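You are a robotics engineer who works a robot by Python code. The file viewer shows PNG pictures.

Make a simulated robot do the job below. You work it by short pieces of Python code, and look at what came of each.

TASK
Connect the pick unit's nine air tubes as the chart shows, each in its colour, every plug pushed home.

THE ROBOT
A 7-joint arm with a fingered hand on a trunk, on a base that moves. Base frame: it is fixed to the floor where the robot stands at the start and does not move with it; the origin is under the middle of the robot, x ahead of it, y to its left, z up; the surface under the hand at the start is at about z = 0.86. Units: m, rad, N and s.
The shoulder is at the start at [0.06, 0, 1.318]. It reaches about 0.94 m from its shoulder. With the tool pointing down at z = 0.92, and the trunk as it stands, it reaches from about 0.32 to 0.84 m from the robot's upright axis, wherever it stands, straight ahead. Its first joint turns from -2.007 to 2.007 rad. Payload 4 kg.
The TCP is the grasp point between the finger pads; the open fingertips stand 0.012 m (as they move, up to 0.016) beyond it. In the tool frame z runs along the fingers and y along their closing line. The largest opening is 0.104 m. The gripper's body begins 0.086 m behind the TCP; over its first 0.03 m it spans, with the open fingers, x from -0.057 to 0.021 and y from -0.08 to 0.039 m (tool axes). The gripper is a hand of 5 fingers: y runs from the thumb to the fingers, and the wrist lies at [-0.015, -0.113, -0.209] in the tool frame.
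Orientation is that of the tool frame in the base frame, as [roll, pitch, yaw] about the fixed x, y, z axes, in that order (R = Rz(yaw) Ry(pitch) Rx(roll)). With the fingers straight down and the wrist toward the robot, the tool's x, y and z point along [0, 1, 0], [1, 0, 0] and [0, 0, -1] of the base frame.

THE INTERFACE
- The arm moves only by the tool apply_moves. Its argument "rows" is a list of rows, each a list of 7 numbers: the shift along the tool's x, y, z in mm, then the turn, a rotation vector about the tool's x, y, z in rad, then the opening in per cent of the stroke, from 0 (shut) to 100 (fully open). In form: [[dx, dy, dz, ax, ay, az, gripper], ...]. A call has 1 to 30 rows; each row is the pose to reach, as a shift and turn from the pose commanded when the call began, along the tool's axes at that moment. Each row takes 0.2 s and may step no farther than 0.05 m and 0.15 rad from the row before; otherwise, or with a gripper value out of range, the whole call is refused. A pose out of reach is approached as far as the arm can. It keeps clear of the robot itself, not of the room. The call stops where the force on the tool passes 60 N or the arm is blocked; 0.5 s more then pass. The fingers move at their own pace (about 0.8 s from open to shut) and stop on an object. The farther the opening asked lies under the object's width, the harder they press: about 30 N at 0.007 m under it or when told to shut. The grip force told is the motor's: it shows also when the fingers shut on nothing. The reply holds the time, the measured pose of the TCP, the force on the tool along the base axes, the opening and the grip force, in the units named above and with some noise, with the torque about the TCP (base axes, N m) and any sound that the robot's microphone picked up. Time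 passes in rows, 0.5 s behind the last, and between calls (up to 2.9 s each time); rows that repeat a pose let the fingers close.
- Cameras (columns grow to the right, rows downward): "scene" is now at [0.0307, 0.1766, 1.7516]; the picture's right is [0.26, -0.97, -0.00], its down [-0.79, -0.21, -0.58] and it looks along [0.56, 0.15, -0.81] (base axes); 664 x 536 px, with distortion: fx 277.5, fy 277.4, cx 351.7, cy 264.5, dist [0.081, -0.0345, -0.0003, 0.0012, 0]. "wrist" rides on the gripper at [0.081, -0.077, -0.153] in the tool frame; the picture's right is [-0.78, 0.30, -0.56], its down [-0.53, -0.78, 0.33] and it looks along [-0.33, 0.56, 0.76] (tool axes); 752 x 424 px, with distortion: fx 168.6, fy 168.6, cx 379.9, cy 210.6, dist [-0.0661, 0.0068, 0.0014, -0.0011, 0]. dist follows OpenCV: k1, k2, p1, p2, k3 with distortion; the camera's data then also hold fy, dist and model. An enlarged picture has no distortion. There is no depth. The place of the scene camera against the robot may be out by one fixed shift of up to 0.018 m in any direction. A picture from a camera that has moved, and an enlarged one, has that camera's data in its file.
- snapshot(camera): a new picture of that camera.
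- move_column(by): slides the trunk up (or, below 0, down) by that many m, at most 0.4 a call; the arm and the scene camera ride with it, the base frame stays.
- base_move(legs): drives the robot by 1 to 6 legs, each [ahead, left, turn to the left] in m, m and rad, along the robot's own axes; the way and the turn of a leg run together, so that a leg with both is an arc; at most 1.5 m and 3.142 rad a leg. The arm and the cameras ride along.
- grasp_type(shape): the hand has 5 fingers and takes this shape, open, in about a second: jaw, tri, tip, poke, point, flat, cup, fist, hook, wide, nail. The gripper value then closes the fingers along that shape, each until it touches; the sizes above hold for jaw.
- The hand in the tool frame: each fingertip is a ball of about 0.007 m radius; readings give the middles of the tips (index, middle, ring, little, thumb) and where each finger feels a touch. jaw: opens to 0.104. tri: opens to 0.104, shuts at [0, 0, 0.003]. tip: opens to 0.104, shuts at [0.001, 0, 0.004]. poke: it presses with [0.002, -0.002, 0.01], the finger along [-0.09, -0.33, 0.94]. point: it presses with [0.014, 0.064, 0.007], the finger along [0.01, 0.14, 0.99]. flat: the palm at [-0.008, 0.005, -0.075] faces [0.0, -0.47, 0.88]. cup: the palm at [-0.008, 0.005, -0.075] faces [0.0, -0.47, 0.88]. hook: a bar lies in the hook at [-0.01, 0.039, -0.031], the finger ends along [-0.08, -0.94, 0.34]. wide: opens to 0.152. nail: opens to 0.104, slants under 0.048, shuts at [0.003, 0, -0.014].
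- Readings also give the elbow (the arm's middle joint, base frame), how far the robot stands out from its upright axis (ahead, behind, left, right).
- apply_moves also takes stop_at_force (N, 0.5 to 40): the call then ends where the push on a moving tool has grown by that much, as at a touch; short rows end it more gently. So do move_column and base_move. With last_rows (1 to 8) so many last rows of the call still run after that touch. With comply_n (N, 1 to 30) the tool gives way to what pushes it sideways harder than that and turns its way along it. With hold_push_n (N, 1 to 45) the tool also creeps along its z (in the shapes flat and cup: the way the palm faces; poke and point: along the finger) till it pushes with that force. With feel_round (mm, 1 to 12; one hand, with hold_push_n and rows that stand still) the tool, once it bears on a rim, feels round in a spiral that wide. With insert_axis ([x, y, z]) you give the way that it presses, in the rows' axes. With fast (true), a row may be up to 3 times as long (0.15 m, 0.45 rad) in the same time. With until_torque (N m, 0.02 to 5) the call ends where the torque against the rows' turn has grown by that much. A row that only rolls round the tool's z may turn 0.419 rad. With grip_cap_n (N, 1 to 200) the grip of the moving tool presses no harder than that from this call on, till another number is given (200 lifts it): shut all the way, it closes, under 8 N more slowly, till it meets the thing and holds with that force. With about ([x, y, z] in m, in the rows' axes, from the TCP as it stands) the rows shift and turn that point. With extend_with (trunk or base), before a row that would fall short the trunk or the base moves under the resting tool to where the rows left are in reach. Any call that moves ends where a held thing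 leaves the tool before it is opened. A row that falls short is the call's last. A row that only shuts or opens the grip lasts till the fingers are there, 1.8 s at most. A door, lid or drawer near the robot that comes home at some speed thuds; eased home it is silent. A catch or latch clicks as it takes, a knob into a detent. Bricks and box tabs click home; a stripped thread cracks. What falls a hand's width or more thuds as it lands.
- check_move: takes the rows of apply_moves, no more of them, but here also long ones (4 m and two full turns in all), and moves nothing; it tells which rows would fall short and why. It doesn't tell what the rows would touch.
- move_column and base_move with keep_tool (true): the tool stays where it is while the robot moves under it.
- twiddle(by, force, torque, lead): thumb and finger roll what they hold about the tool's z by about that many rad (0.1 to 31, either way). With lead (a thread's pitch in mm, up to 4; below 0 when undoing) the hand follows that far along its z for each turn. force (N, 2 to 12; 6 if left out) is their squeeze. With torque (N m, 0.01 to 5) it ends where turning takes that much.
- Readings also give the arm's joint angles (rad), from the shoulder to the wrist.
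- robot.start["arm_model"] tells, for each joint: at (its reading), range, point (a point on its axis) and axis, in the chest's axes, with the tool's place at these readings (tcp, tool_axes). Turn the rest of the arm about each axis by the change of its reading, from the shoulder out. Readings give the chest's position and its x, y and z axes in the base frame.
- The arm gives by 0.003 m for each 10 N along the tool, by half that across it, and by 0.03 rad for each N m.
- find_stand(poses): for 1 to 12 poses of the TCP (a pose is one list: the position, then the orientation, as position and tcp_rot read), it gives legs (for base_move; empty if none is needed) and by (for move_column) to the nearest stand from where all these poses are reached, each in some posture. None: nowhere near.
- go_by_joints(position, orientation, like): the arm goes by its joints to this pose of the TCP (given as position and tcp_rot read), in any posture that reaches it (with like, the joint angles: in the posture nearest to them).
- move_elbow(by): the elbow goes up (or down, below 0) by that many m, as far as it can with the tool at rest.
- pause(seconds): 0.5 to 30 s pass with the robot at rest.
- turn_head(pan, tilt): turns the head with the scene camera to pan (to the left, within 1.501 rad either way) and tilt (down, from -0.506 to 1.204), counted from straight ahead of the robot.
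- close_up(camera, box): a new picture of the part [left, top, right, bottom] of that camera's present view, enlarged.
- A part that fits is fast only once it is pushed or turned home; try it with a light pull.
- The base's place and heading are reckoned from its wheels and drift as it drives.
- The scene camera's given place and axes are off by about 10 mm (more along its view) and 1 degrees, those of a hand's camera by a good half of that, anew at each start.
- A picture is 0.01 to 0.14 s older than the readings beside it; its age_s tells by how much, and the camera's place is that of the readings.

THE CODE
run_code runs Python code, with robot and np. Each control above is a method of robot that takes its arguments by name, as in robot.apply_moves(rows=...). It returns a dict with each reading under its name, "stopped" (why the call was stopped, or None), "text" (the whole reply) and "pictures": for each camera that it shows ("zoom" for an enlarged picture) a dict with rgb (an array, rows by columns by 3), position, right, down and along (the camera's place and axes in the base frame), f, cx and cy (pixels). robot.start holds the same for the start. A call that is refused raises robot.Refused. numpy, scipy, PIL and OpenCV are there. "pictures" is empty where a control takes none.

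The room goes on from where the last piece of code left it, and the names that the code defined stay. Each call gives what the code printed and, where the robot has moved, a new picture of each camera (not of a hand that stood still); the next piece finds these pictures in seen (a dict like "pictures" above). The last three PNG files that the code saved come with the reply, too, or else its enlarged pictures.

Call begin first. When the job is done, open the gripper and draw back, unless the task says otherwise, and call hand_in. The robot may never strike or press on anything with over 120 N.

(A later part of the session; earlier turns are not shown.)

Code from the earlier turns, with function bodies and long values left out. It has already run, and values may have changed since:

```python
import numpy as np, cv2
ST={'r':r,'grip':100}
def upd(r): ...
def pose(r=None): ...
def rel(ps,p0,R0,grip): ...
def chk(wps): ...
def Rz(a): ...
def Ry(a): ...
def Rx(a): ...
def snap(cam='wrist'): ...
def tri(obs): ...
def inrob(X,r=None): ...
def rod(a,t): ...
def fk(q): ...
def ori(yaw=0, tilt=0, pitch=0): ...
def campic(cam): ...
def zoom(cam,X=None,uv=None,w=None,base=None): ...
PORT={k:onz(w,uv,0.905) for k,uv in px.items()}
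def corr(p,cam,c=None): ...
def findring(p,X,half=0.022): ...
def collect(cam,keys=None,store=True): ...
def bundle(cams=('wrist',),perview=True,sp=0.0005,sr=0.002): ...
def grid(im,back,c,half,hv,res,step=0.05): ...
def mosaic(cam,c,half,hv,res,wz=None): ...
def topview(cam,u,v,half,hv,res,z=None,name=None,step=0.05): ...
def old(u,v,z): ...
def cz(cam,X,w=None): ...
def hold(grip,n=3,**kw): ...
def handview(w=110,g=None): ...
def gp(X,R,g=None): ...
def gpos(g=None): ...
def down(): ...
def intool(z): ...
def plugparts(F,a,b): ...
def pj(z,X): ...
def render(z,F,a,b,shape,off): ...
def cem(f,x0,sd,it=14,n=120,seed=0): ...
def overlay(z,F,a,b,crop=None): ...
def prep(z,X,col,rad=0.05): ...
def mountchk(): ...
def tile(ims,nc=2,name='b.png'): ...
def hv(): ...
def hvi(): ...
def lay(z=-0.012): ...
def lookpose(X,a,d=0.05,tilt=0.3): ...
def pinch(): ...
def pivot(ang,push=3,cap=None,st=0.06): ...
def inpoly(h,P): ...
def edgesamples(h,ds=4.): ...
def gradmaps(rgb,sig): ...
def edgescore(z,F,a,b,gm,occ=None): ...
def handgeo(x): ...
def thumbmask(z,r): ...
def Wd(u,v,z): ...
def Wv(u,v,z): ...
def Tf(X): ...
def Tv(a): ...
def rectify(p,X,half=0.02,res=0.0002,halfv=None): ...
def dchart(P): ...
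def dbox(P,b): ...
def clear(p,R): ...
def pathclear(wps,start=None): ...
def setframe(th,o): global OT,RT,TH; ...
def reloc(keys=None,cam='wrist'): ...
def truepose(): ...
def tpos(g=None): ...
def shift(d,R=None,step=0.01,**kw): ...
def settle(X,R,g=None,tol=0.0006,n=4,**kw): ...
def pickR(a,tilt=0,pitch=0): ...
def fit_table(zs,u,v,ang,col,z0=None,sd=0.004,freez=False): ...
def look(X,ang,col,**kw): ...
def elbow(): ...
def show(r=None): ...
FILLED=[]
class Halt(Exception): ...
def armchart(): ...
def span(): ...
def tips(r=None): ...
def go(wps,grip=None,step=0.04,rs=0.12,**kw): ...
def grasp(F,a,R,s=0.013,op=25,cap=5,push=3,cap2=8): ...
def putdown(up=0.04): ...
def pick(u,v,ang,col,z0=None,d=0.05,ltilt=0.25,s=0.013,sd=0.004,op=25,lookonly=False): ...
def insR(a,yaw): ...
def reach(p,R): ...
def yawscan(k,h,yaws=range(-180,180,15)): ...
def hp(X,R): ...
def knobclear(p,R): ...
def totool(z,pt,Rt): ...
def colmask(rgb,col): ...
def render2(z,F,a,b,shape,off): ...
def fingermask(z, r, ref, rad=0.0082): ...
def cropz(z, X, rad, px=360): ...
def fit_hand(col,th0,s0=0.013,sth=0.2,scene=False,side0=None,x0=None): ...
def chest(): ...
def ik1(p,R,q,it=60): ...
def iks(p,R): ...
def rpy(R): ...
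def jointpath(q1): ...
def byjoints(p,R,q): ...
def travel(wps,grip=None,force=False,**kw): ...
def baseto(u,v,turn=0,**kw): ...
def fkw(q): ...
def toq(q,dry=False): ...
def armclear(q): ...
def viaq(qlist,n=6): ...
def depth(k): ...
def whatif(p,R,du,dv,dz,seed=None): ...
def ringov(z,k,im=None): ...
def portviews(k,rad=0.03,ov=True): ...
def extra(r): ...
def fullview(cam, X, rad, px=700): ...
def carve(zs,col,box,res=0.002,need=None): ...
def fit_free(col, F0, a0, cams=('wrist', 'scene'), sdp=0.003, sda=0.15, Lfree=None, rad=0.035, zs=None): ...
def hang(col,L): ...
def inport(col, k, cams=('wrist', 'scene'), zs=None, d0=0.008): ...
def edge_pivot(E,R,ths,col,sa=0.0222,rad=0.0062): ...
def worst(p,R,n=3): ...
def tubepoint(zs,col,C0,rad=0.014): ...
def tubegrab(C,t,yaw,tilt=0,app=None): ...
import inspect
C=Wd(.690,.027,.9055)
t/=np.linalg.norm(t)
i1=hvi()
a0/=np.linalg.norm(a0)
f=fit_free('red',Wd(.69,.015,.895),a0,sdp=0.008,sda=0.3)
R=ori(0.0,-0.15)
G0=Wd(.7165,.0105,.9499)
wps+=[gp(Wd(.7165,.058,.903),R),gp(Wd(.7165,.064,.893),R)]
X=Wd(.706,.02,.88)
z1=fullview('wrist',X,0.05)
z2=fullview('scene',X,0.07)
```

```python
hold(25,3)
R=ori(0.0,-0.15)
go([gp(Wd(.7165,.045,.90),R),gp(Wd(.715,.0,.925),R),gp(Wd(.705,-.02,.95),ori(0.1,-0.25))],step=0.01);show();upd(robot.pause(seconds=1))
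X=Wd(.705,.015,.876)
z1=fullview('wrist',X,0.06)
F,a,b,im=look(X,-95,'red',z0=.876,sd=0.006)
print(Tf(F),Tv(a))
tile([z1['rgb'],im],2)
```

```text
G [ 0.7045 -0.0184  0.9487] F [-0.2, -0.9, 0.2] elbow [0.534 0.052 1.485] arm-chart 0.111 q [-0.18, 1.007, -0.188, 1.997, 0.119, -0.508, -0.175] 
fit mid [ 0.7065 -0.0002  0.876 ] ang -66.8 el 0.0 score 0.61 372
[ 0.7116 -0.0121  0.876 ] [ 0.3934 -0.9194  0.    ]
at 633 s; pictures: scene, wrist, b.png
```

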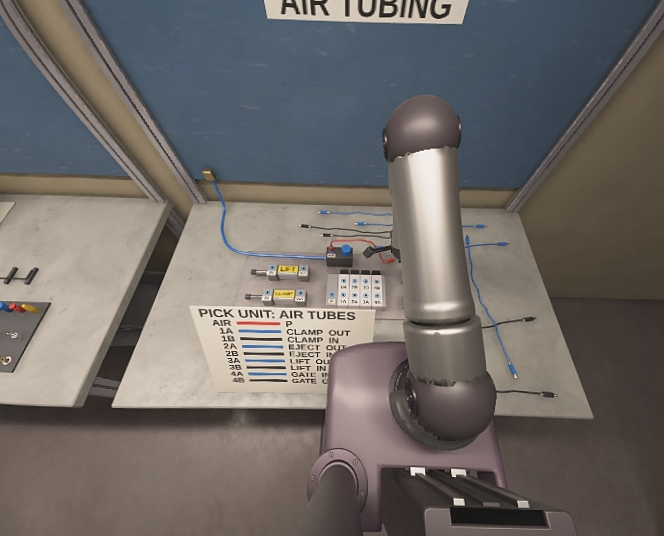

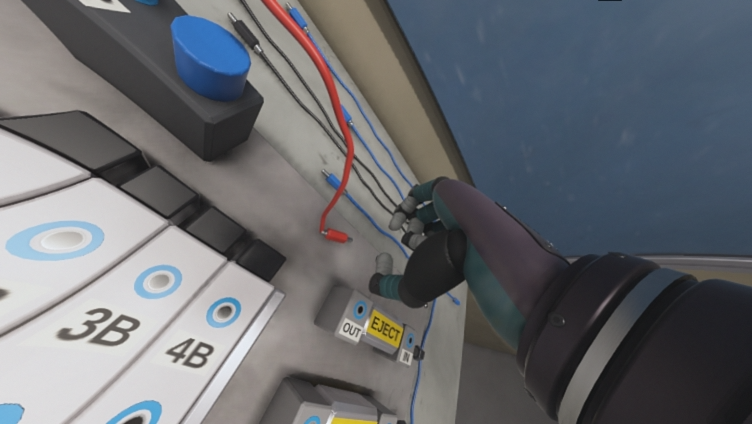

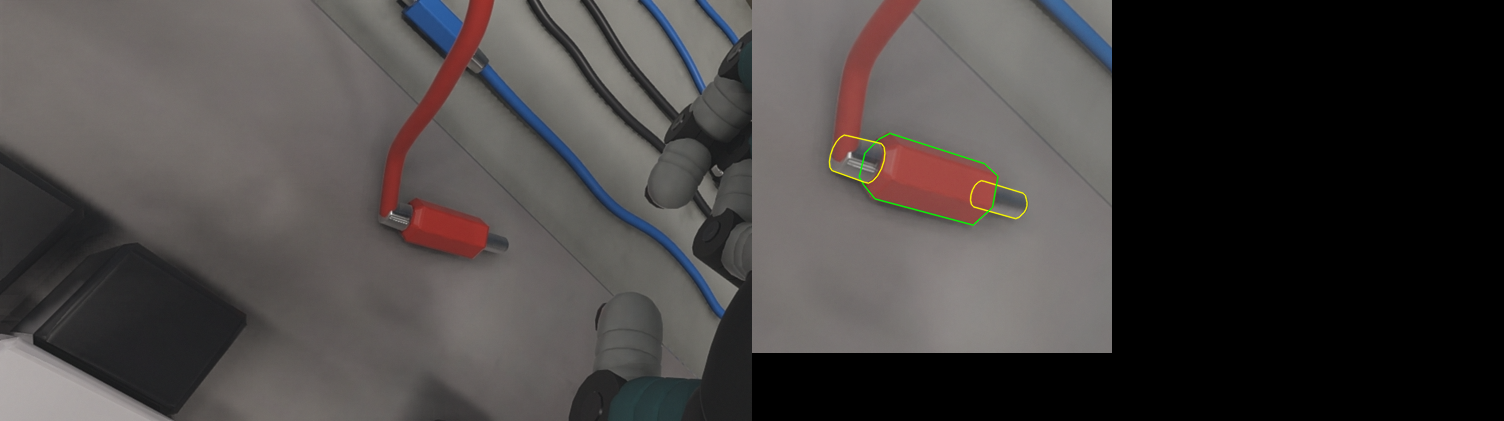

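```python
R=pickR(a);s=0.013
print(clear(*gp(F-s*a,R)))
travel([gp(F-s*a+0.012*a+[0,0,0.04],R),gp(F-s*a+[0,0,0.025],R)],grip=25)
F,a,b,im=look(F-0.013*a,-67,'red',z0=.876,sd=0.002);ims=[im]
R=pickR(a)
try: grasp(F,a,R,s=s,op=25)
finally: ims.append(hvi());tile(ims,4)
h=fit_hand('red',1.6,s0=s);ims.append(h['im']);tile(ims,4);ST['h']=h;show()
```

```text
{'chart': 0.155, 'wall': 0.21, 'table': 0.01, 'unit': -0.002, 'plugs': 0.164}
fit mid [0.705  0.0009 0.876 ] ang -67.3 el 0.0 score 0.48 293
w 0.0092 gf 4.6 F [-0.3, -0.5, 3.5] i [3.2, 10.5, -13.9] t [3.0, -14.1, -14.5] touch [4.0, 7.2, -11.9] [3.1, -8.0, -12.6] 
G-C [0.7 2.1 1.2]
w 0.0077 gf 5.2 F [0.7, -0.1, -0.8] i [3.3, 9.4, -14.0] t [2.6, -13.4, -15.0] touch [2.9, 5.0, -11.5] [3.9, -7.5, -12.7] 
w 0.006 gf 8.0 F [0.5, 0.3, -0.2] i [3.5, 9.3, -13.8] t [2.6, -13.4, -15.0] touch [2.2, 3.7, -10.0] [2.1, -8.2, -10.3] 
hand fit: s 13.9 theta 97.8 side -0.2 roll 29.6 off [-0.5 -0.7  3.7] tip [-23.1  -2.8 -14.2] score 597 spread 0.2mm 
G [0.7036 0.002  0.8914] F [0.5, 0.3, -0.2] elbow [ 0.552 -0.096  1.429] arm-chart 0.152 q [0.293, 1.183, 0.148, 1.838, -0.572, -0.469, -0.082]
at 644 s; pictures: scene, wrist, b.png
```

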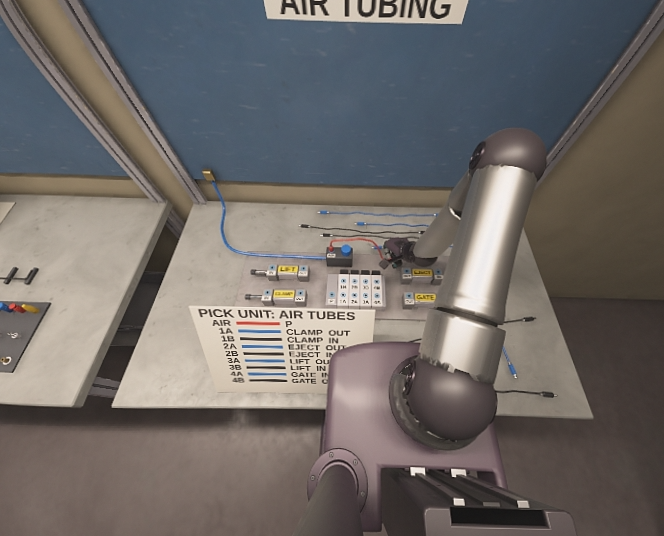

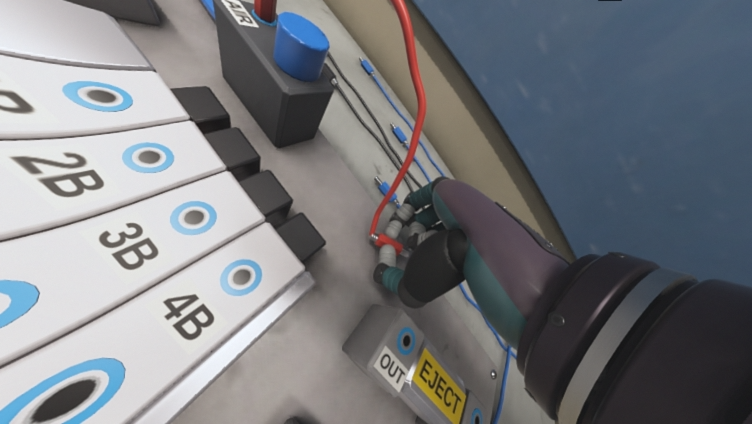

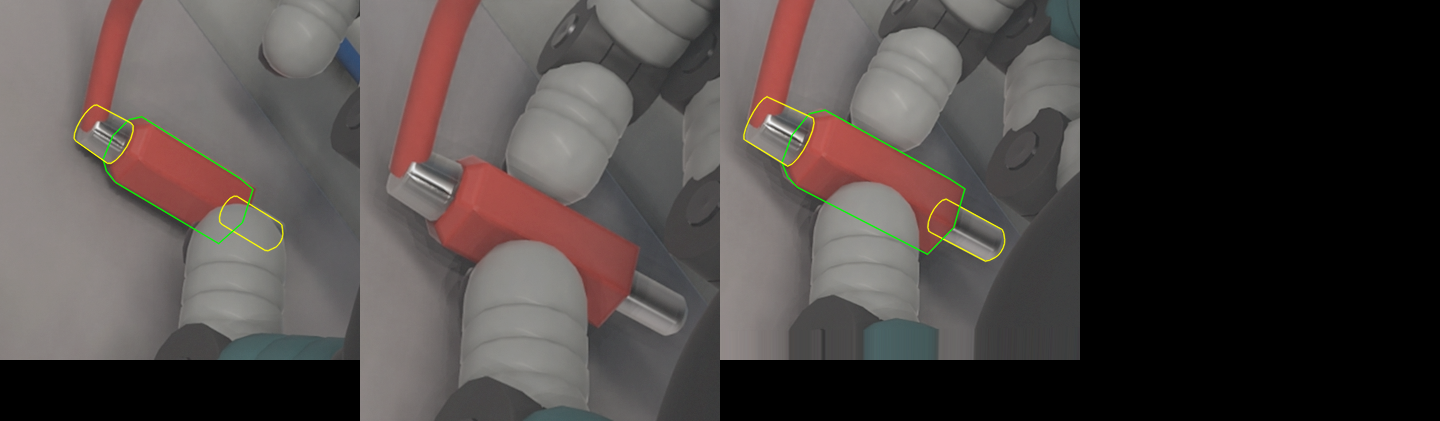

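```python
R=ori(0,0)
travel([gp(Wd(.69,.0,.945),ori(0.2,0)),gp(Wd(.612,.008,.945),R)]);span();show()
ST['h']=fit_hand('red',1.7,s0=.014)
E=Wd(.612,.0265,.9145)
ims=edge_pivot(E,R,[35],'red',sa=.0298,rad=.004);show()
tile(ims+[hvi()],3)
```

```text
G [0.6136 0.0082 0.9453] F [0.5, 0.1, 0.2] elbow [ 0.536 -0.021  1.489] arm-chart 0.046 q [0.068, 0.997, 0.035, 2.25, 0.0, -0.745, -0.052] 
hand fit: s 13.5 theta 101.1 side -2.4 roll 38.7 off [-0.7 -0.4  3.7] tip [-23.3  -3.5 -14.7] score 580 spread 0.7mm 
w 0.0061 gf 8.2 F [1.5, -2.0, 2.0] i [3.8, 8.8, -12.6] t [2.0, -14.0, -15.0] touch [1.9, 4.0, -9.7] [1.3, -9.3, -10.6] 
edge in tool [ 15.2  -0.1 -11. ] aim [ 12.6   0.  -11.1]
hand fit: s 16.0 theta 60.9 side 0.6 roll 23.5 off [ 0.6 -0.2  1.1] tip [-21.   -2.6   0.9] score 297 spread 0.8mm 
G [0.6148 0.0131 0.9103] F [1.5, -2.0, 2.0] elbow [ 0.558 -0.021  1.45 ] arm-chart 0.041 q [0.061, 1.126, 0.04, 2.183, -0.005, -0.813, -0.051]
at 651 s; pictures: scene, wrist, b.png
```

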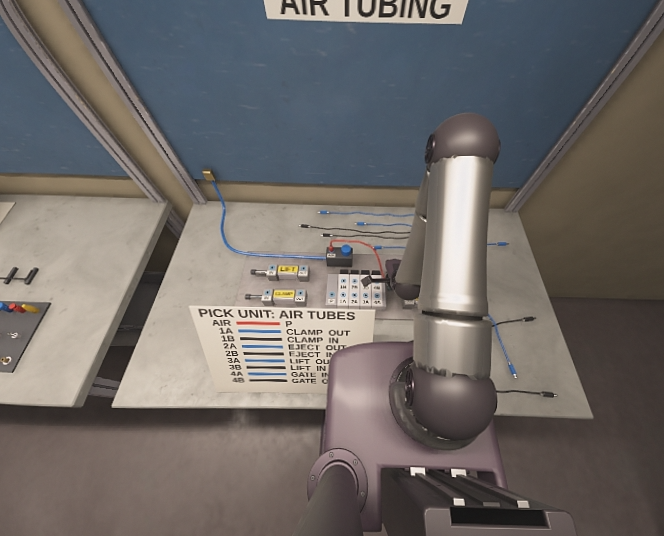

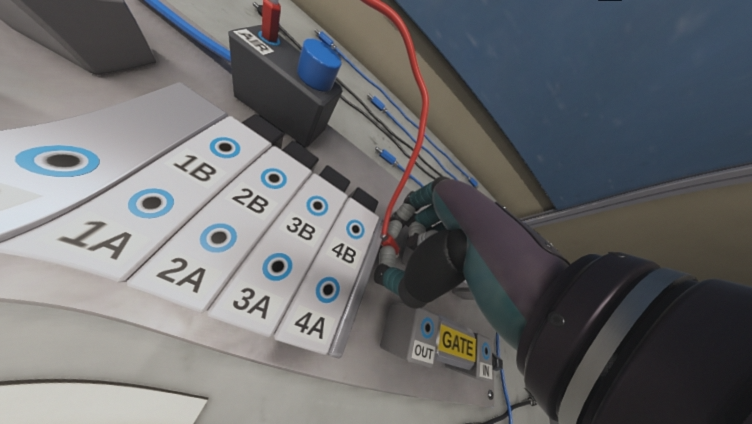

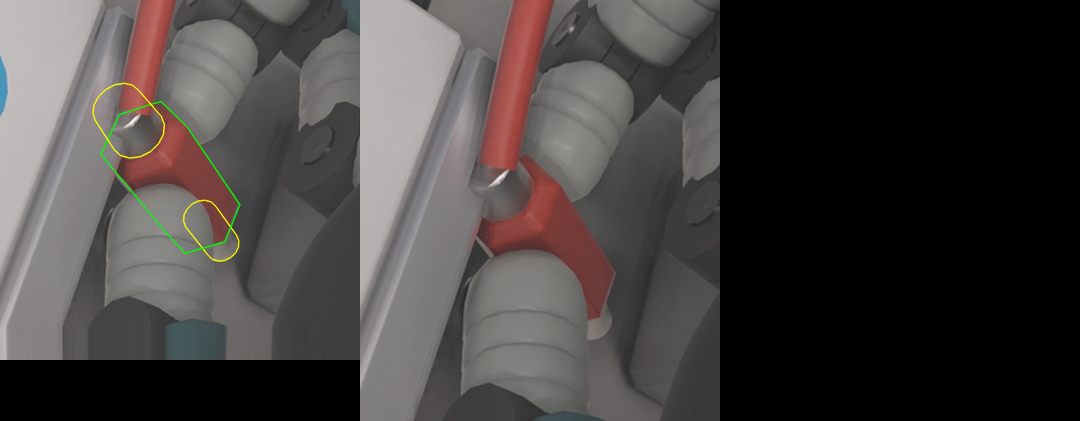

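```python
shift(Wv(0,-0.005,0),step=0.003);shift(Wv(0,-0.003,0.045),step=0.012);span()
h=fit_hand('red',1.05,s0=.016);ST['h']=h;ims=[h['im']]
def avirt(h,lean):
    a=h['a'];return np.array([-np.sin(lean)*np.hypot(a[0],a[2]),a[1],np.cos(lean)*np.hypot(a[0],a[2])])
for y in range(0,91,15):
    R=insR(avirt(h,np.radians(46)),np.radians(y));p=PORT['P']-R@h['tip']
    q,e=ik1(p,R,ST['r']['joint angles'])
    print(y,clear(p,R),'reach %.3f'%reach(p,R),q.round(2),round(e,4),armclear(q))
tile(ims+[hvi()],3)
```

```text
hand fit: s 16.0 theta 61.8 side 1.4 roll 19.4 off [ 0.7 -0.5  1.3] tip [-20.9  -2.3   0.9] score 377 spread 0.4mm 
0 {'chart': -0.017, 'wall': 0.357, 'table': 0.063, 'unit': 0.007, 'plugs': 0.085} reach 0.311 [-0.22  1.3   0.03  2.22 -0.44 -1.29  0.84] 0.0 (array([0.571, 0.071, 1.394]), np.float64(-0.03))
15 {'chart': 0.021, 'wall': 0.357, 'table': 0.063, 'unit': 0.007, 'plugs': 0.083} reach 0.337 [-0.09  1.26  0.03  2.14 -0.81 -1.11  0.82] 0.0 (array([0.574, 0.027, 1.407]), np.float64(0.014))
30 {'chart': 0.039, 'wall': 0.344, 'table': 0.063, 'unit': 0.007, 'plugs': 0.086} reach 0.371 [-0.02  1.23  0.04  2.03 -1.18 -0.97  0.92] 0.0 (array([0.572, 0.006, 1.416]), np.float64(0.055))
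45 {'chart': 0.06, 'wall': 0.331, 'table': 0.063, 'unit': 0.007, 'plugs': 0.072} reach 0.409 [ 0.75  1.6   0.83  1.89 -0.07  0.25 -0.93] 0.0 (array([ 0.498, -0.24 ,  1.291]), np.float64(0.099))
60 {'chart': 0.083, 'wall': 0.29, 'table': 0.063, 'unit': 0.007, 'plugs': 0.055} reach 0.448 [ 0.42  1.38  0.57  1.75  0.57  0.58 -1.48] 0.0 (array([ 0.556, -0.141,  1.366]), np.float64(0.132))
75 {'chart': 0.105, 'wall': 0.25, 'table': 0.063, 'unit': 0.007, 'plugs': 0.048} reach 0.485 [ 0.14  1.31  0.34  1.61  0.66  0.88 -1.58] 0.0 (array([ 0.577, -0.05 ,  1.39 ]), np.float64(0.155))
90 {'chart': 0.127, 'wall': 0.217, 'table': 0.063, 'unit': 0.01, 'plugs': 0.039} reach 0.519 [-0.02  1.32  0.24  1.47  0.58  1.08 -1.59] 0.0 (array([0.581, 0.006, 1.387]), np.float64(0.172))
at 653 s; pictures: scene, wrist, b.png
```

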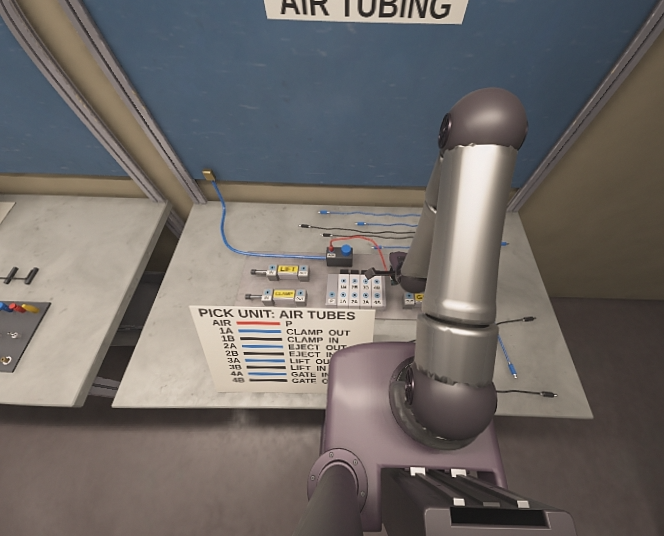

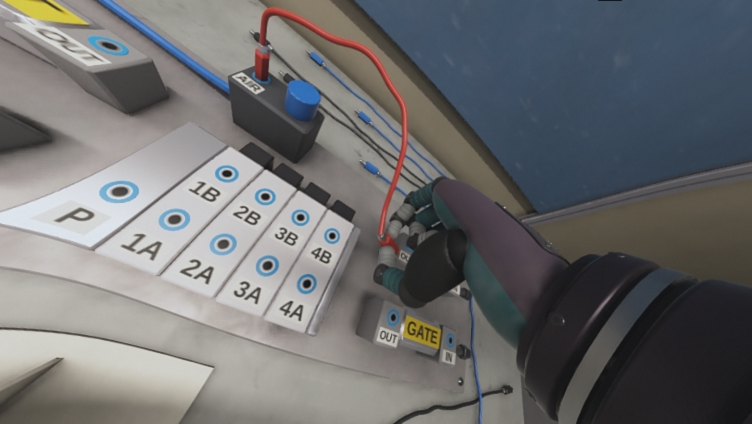

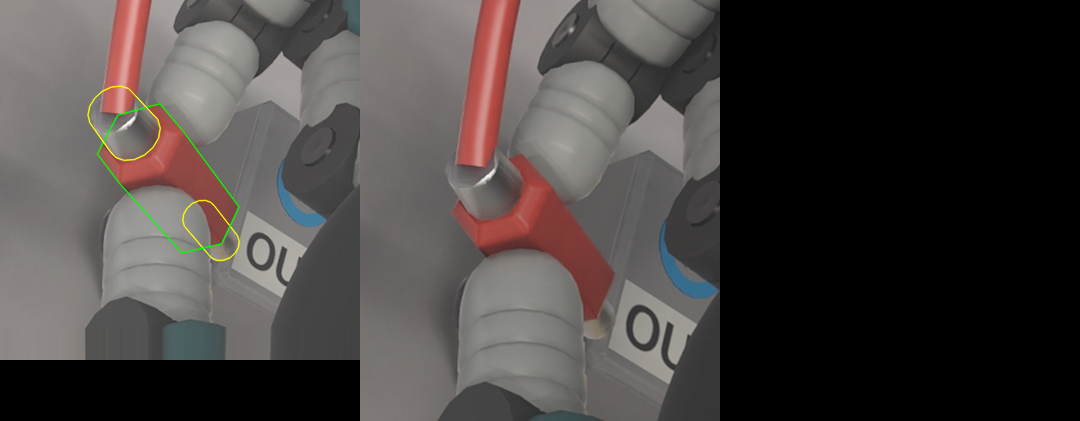

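```python
R=insR(avirt(h,np.radians(46)),np.radians(45))
travel([hp(Wd(.61,.03,.96),ori(0.4,0.3)),hp(Wd(.58,.12,.965),R),hp(PORT['P']+[0,0,0.02],R)]);span();show()
h=fit_hand('red',h['th'],s0=h['s'],scene=True);ST['h']=h
tile(h['ims']+portviews('P'),4);depth('P')
```

```text
G [0.5502 0.2021 0.9637] F [-0.8, 0.5, 0.3] elbow [ 0.545 -0.145  1.399] arm-chart 0.096 q [0.436, 1.274, 0.511, 1.939, -1.969, -0.487, 1.248] 
hand fit: s 16.8 theta 64.2 side 1.9 roll 19.3 off [1.3 0.2 2.7] tip [-21.4  -1.8   0.6] score 541 spread 0.5mm [ 0.6 -0.3]
tip-port mm [ 3.  -0.8 21.2] F [-0.4  0.8  0.3] T [0.01, -0.01, 0.0]
at 658 s; pictures: scene, wrist, b.png
```

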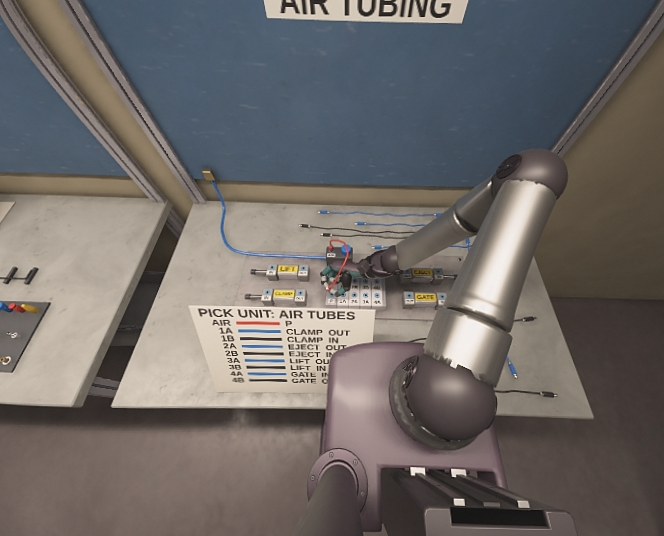

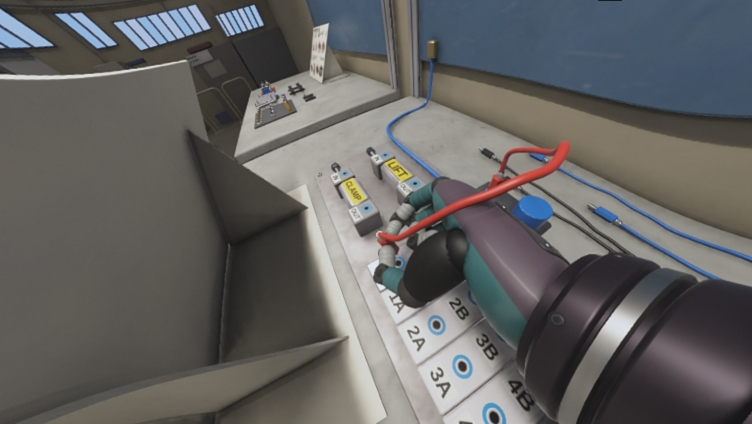

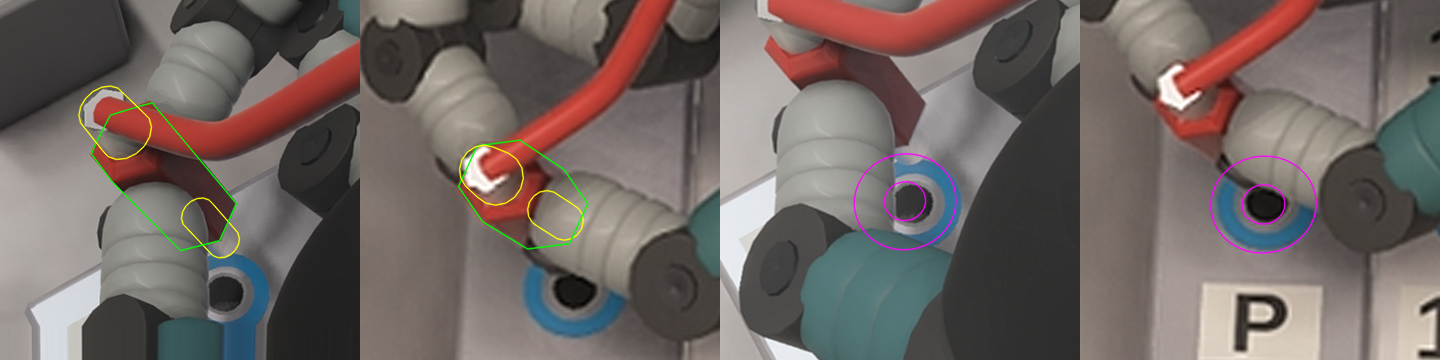

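```python
R=insR(avirt(h,np.radians(47)),np.radians(45))
settle(PORT['P']+[0,0,0.004],R,g=h['tip'],stop_at_force=3)
h=fit_hand('red',h['th'],s0=h['s'],scene=True);ST['h']=h
tile(h['ims']+portviews('P'),4);depth('P');show()
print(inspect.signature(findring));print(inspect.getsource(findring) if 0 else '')
```

```text
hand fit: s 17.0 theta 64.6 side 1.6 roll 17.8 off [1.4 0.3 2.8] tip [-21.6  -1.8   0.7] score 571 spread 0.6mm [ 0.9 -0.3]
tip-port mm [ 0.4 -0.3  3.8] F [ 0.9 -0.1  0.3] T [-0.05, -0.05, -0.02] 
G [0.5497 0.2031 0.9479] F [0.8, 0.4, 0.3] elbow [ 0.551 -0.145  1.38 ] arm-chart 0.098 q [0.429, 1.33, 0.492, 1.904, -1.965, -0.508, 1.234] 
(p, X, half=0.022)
at 660 s; pictures: scene, wrist, b.png
```

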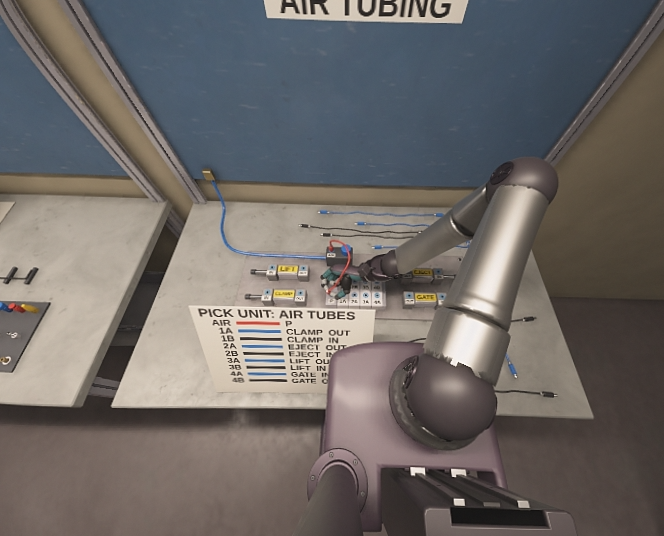

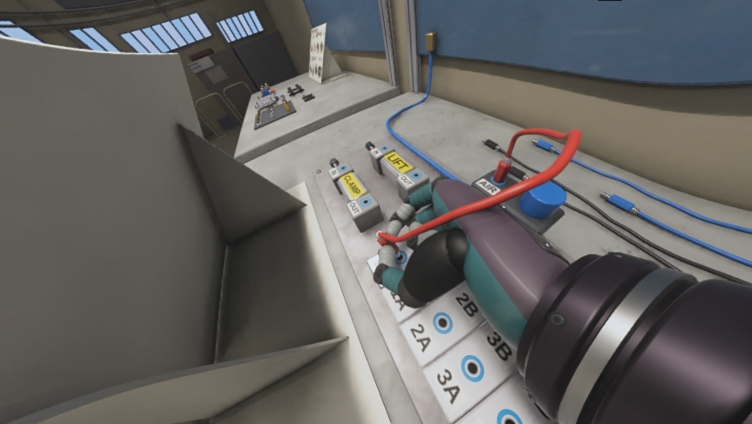

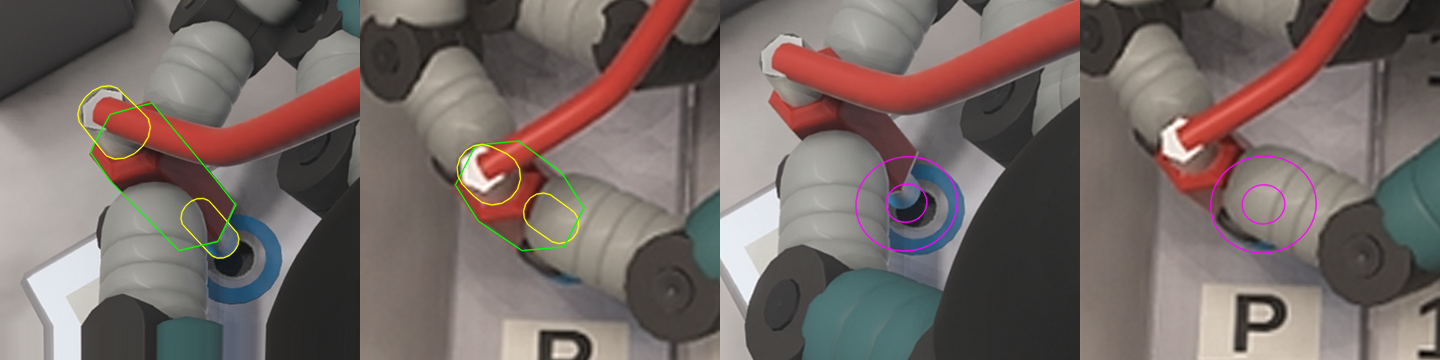

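```python
import cv2
def ringoff(k,cam='wrist',z=None,rng=0.003):
    X=PORT[k];z=z or cropz(cz(cam,X),X,0.02)
    f=z['rgb'].astype(np.float32);bl=np.clip((f[...,2]-f[...,0])/(f.sum(2)/3+15),0,1)*(f[...,1]>f[...,0]+0.35*(f[...,2]-f[...,0]))
    bl=cv2.GaussianBlur(bl.astype(np.float32),(0,0),1.5)
    A=np.linspace(0,2*np.pi,72,endpoint=False);D=np.array([Wv(np.cos(t),np.sin(t),0) for t in A])
    def samp(c,r):
        uv=pj(z,c+r*D).astype(np.float32);return cv2.remap(bl,uv[:,0:1],uv[:,1:2],cv2.INTER_LINEAR)[:,0]
    def sc(x):
        c=X+Wv(x[0],x[1],0)
        return (samp(c,0.0082)-samp(c,0.0092)).sum()+(samp(c,0.0057)-samp(c,0.0047)).sum()
    best=max((sc((a,b)),a,b) for a in np.arange(-rng,rng+1e-6,0.0004) for b in np.arange(-rng,rng+1e-6,0.0004))
    best=max((sc((a,b)),a,b) for a in best[1]+np.arange(-4,5)*0.0001 for b in best[2]+np.arange(-4,5)*0.0001)
    print('ring',k,cam,'off mm %.1f %.1f score %.1f'%(best[1]*1000,best[2]*1000,best[0]))
    return Wv(best[1],best[2],0),best[0]
off,scr=ringoff('P')
if scr>5 and np.linalg.norm(off)<0.0025:
    T=PORT['P']+off
    settle(T+[0,0,0.002],R,g=h['tip'],stop_at_force=3);depth('P')
    r=shift(np.array([0,0,-0.007]),step=0.001,stop_at_force=2.5);print(r['stopped']);depth('P');tips();show()
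    h2=fit_hand('red',h['th'],s0=h['s'],scene=False)
    tile([h2['im']]+portviews('P',ov=False),4)
```

```text
ring P wrist off mm 1.0 -2.0 score 44.5
tip-port mm [ 2.2 -1.1  1.9] F [ 0.1 -0.6  0.1] T [0.01, -0.01, -0.02] 
stopped in row 8: the force on the tool changed by as much as was asked; the commanded pose now lies on the row's line, as far along as the tool got
tip-port mm [ 0.6 -1.4 -2.9] F [-0.7  0.9 -0.9] T [0.0, 0.01, 0.0] 
w 0.0063 gf 8.2 F [-1.1, 0.4, -0.9] i [3.9, 8.8, -13.7] t [3.5, -13.9, -14.9] touch [2.9, 3.9, -12.3] [2.2, -9.8, -10.6] 
G [0.5514 0.2023 0.9427] F [-1.1, 0.4, -0.9] elbow [ 0.553 -0.142  1.378] arm-chart 0.101 q [0.421, 1.346, 0.483, 1.88, -1.997, -0.506, 1.26] stopped in row 8: the force on the tool changed by as much as was asked; the commanded pose now lies on the row's line, as far along as the tool got
hand fit: s 16.3 theta 62.8 side 0.4 roll 20.4 off [ 1.1 -0.3  2.1] tip [-20.4  -2.7   0.7] score 344 spread 0.9mm
at 666 s; pictures: scene, wrist, b.png
```

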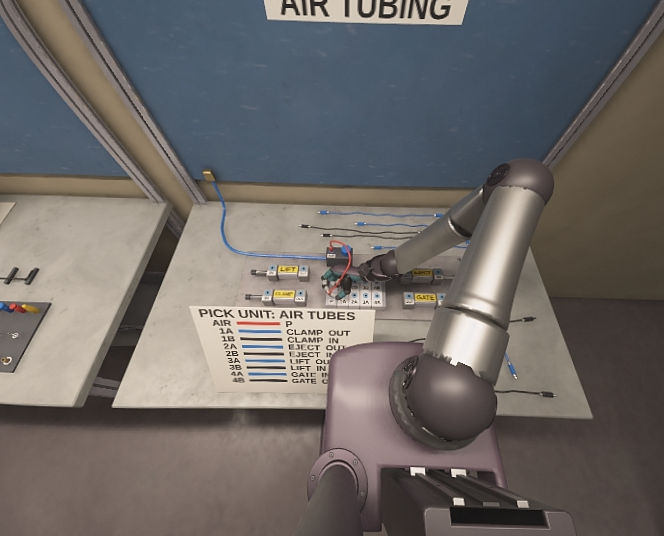

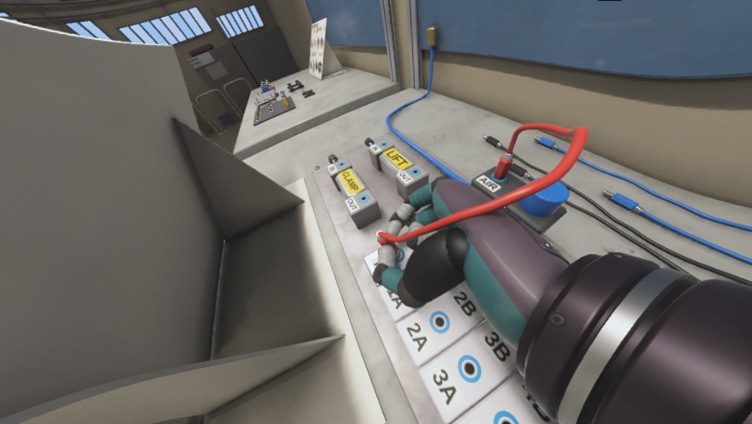

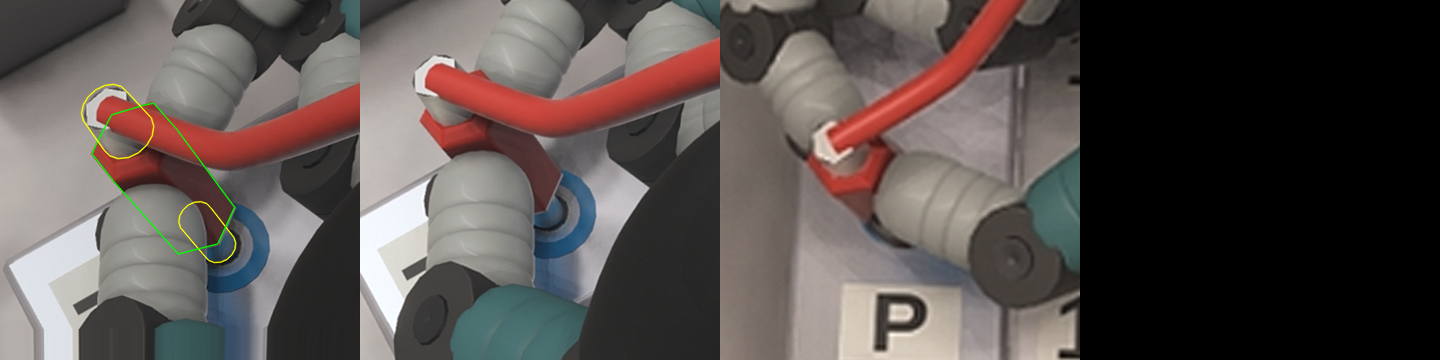

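```python
def axpt(h):
    pc=pinch();return h['F']+((pc-h['F'])@h['a'])*h['a']
def steer(O,dX,dlean,push,n=8,grip=0,**kw):
    p,R=pose();d=R.T@np.array(dX)*1000
    rows=[[*(d*i/n).tolist(),0,float(-dlean*i/n),0,grip] for i in range(1,n+1)]
    return upd(robot.apply_moves(rows=rows,about=O.tolist(),hold_push_n=push,insert_axis=down(),**kw))
def leanof():
    R=truepose()[1];return np.degrees(np.arctan2(-R[2,0]*-1,-R[2,2]))
def pstate(k,col,T,th,scene=False):
    h=fit_hand(col,th,s0=ST['h']['s'],scene=scene);ST['h']=h;pt,Rt=truepose();aw=Tv(Rt@h['a'])
    print(' lean %.1f plug axis'%leanof(),aw.round(3),'incl %.1f'%np.degrees(np.arccos(-aw[2])),'tip-T',(Tv(pt+Rt@h['tip']-T)*1000).round(1),'O-T',(Tv(pt+Rt@axpt(h)-T)*1000).round(1),'F',Tv(ST['r']['force']).round(1),'unit',clear(*pose())['unit'])
    return h
r=hold(0,3,hold_push_n=3,insert_axis=down());print(r['stopped'])
O=axpt(h);dX=T-tpos(O);dX[2]=0;print(Tv(dX)*1000,leanof())
r=steer(O,dX,np.radians(7),4,n=8);print(r['stopped'],extra(r));tips()
h=pstate('P','red',T,np.radians(48))
tile([h['im']]+portviews('P',ov=False),4)
```

```text
None
[ 6.663  -7.3527  0.    ] 46.75455147782075
None []
w 0.0064 gf 7.9 F [-1.1, 1.9, 1.3] i [3.9, 8.8, -13.7] t [3.5, -13.9, -14.9] touch [0.9, 4.1, -12.1] [3.4, -7.6, -13.3] 
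hand fit: s 15.9 theta 34.5 side 0.8 roll 3.9 off [ 1.8 -0.1  1.2] tip [-10.3  -2.3  10. ] score 235 spread 0.7mm 
 lean 39.9 plug axis [-0.083  0.05  -0.995] incl 5.6 tip-T [-0.9  0.7 -2.7] O-T [ 1.4 -0.7 25.1] F [0.  2.2 1.3] unit 0.009
at 669 s; pictures: scene, wrist, b.png
```

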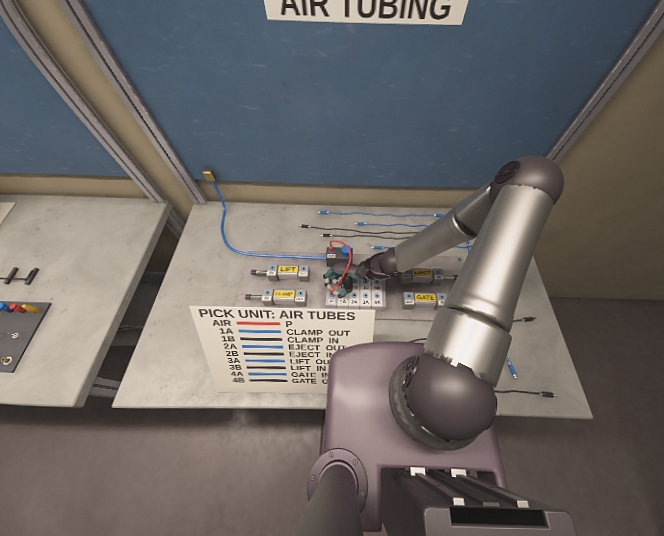

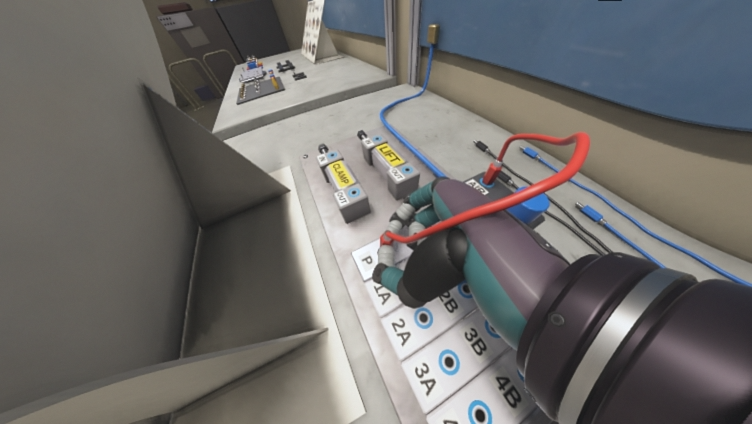

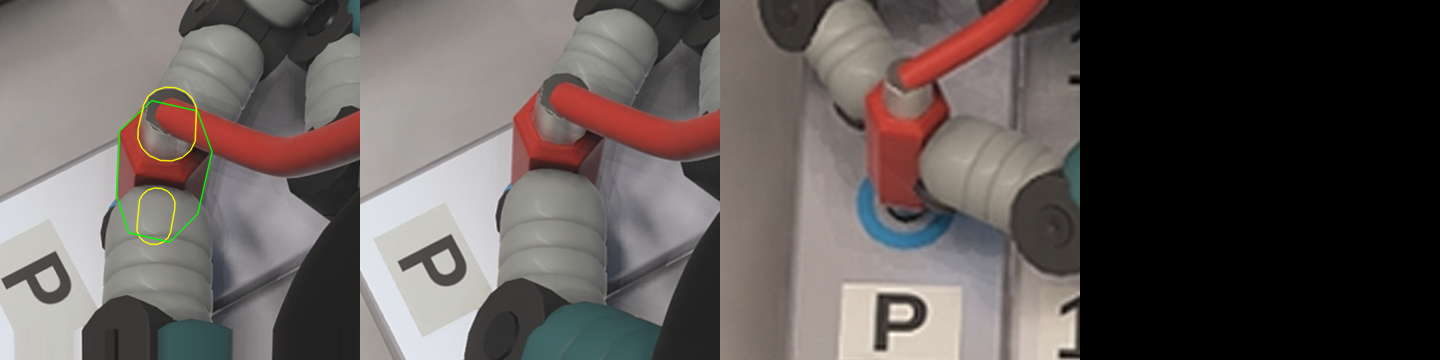

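```python
O=axpt(h);dX=T-tpos(O);dX[2]=0;dX+=Wv(-0.0005,0.0004,0)
r=steer(O,dX,np.radians(7),5,n=6);print(r['stopped'],extra(r));tips()
r=hold(0,4,hold_push_n=5,insert_axis=down());print(r['stopped'],extra(r));tips()
h=pstate('P','red',T,np.radians(33),scene=True)
f=inport('red','P',d0=0.005)
tile(h['ims']+f['ims'],4)
```

```text
None []
w 0.0066 gf 7.1 F [0.1, 1.5, 1.9] i [3.9, 8.8, -13.7] t [2.5, -12.6, -14.9] touch [0.7, 4.0, -12.4] [4.3, -8.1, -13.5] 
None []
w 0.007 gf 8.2 F [0.8, 2.0, 3.8] i [3.9, 8.8, -13.7] t [2.5, -12.6, -14.9] touch [1.4, 3.3, -11.1] [3.0, -8.1, -13.6] 
hand fit: s 15.5 theta 31.3 side 1.1 roll 8.3 off [ 2.  -0.2  1.2] tip [-9.1 -1.6 10.4] score 556 spread 0.4mm [-0.   0.1]
 lean 33.2 plug axis [-0.033  0.013 -0.999] incl 2.0 tip-T [-0.3  1.8 -5.7] O-T [ 0.6  1.5 21.8] F [1.7 1.3 3.8] unit 0.014
P depth 6.2 mm, top leans u 3.9 v -0.2 deg, roll -15, off [-0.  -0.3] score 413
at 671 s; pictures: scene, wrist, b.png
```

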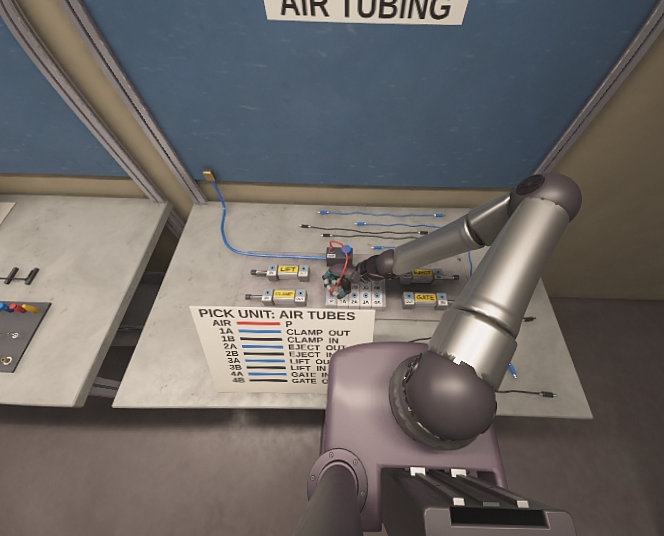

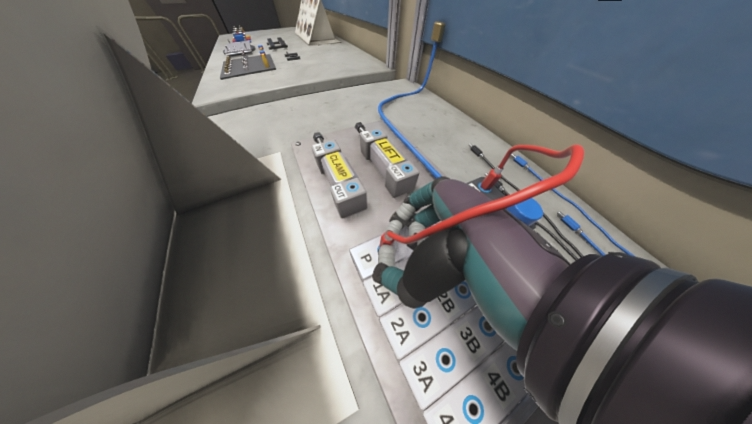

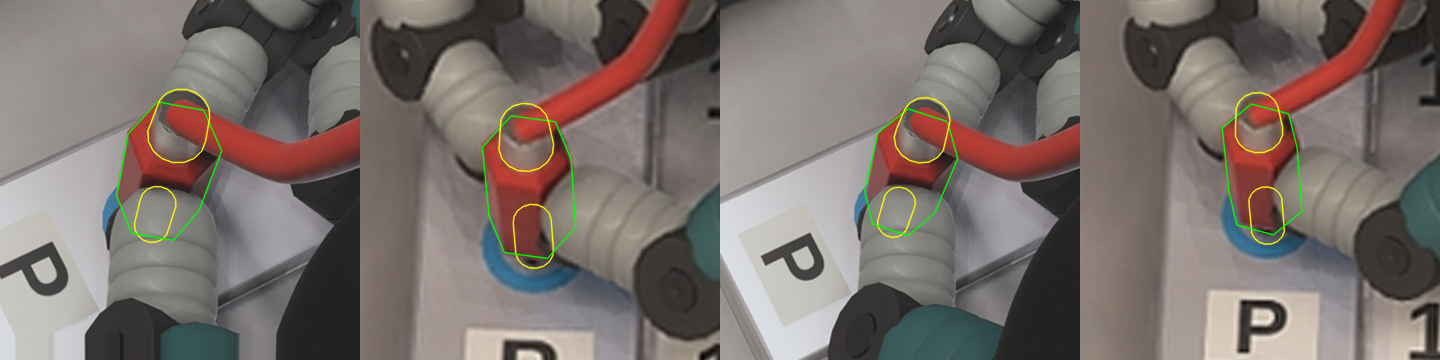

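```python
r=hold(0,3,grip_cap_n=16);tips()
r=hold(0,5,hold_push_n=11,insert_axis=down());print(r['stopped'],extra(r));depth('P')
r=hold(0,6,hold_push_n=18,insert_axis=down());print(r['stopped'],extra(r));depth('P');tips()
f=inport('red','P',d0=0.01)
tile(f['ims']+portviews('P',ov=False),4)
```

```text
w 0.007 gf 15.6 F [0.1, 1.3, 3.6] i [3.9, 8.8, -13.7] t [2.5, -12.6, -14.9] touch [1.1, 3.3, -10.6] [2.5, -7.8, -12.2] 
None []
tip-port mm [ 0.4 -0.5 -9.2] F [1.7 1.9 8.5] T [0.01, 0.0, -0.04] 
None ['heard: snap']
tip-port mm [  0.8  -1.4 -14.8] F [-1.3  0.3 11.8] T [0.01, -0.03, -0.02] 
w 0.0075 gf 15.6 F [-1.3, -0.4, 11.8] i [4.2, 9.3, -15.3] t [5.3, -13.2, -15.7] touch [1.1, 4.3, -12.2] [3.0, -7.1, -13.4] 
P depth 13.8 mm, top leans u 5.0 v -0.9 deg, roll -14, off [ 1.2 -0.5] score 489
at 675 s; pictures: scene, wrist, b.png
```

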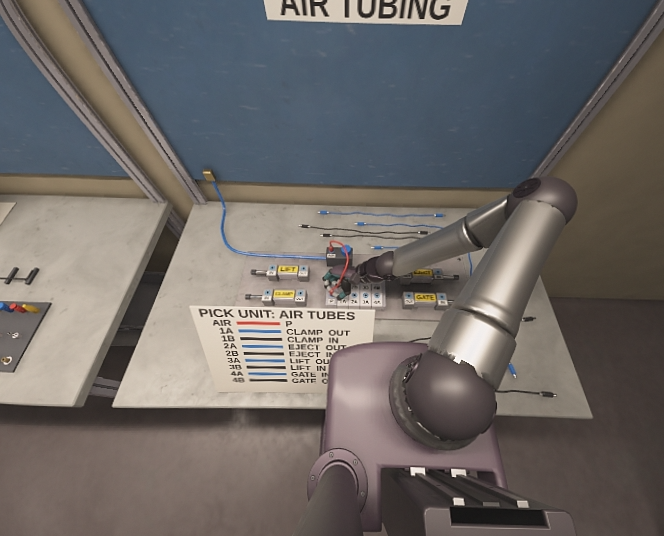

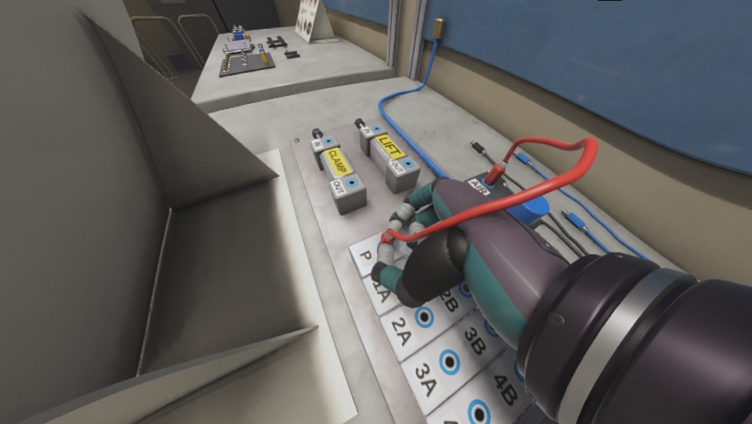

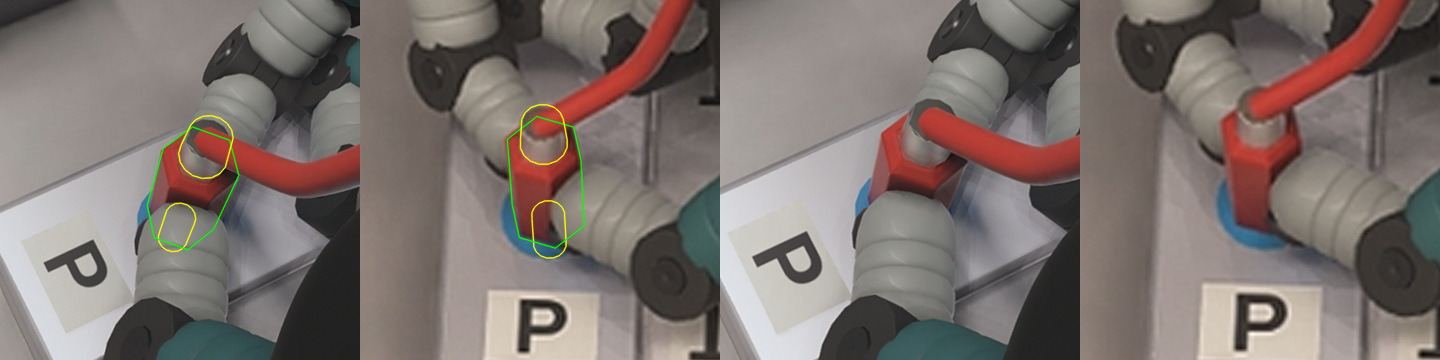

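```python
def pulltest():
    r=shift(np.array([0,0,0.0035]),step=0.001);f0=r['force'][2]
    r=shift(np.array([0,0,0.004]),step=0.001,stop_at_force=4);print('pull: Fz',f0,r['force'][2],(r['stopped'] or '')[:40]);return r
pulltest();depth('P')
hold(24,3)
FILLED.append('P')
p,R=pose();ld=Wv(.707,-.707,0)
r=go([(p+ld*0.022+[0,0,0.006],R),(p+ld*0.03+Wv(0,-0.04,0.025),R),(p+ld*0.03+Wv(0,-0.10,0.05),R)],step=0.012);show()
f=inport('red','P',d0=0.011)
tile(f['ims']+portviews('P',ov=False),4)
```

```text
pull: Fz 2.9 0.3 stopped in row 5: the force on the tool 
tip-port mm [ -0.6  -1.  -12.4] F [ 0.3 -0.2  0.3] T [0.01, 0.0, -0.01] 
G [0.5783 0.0741 0.9801] F [-0.3, 0.8, 0.1] elbow [ 0.506 -0.158  1.473] arm-chart 0.161 q [0.532, 1.059, 0.312, 1.96, -2.101, -0.611, 1.211] 
P depth 11.3 mm, top leans u 2.0 v -0.1 deg, roll -18, off [ 0.8 -0.3] score 889
at 683 s; pictures: scene, wrist, b.png
```

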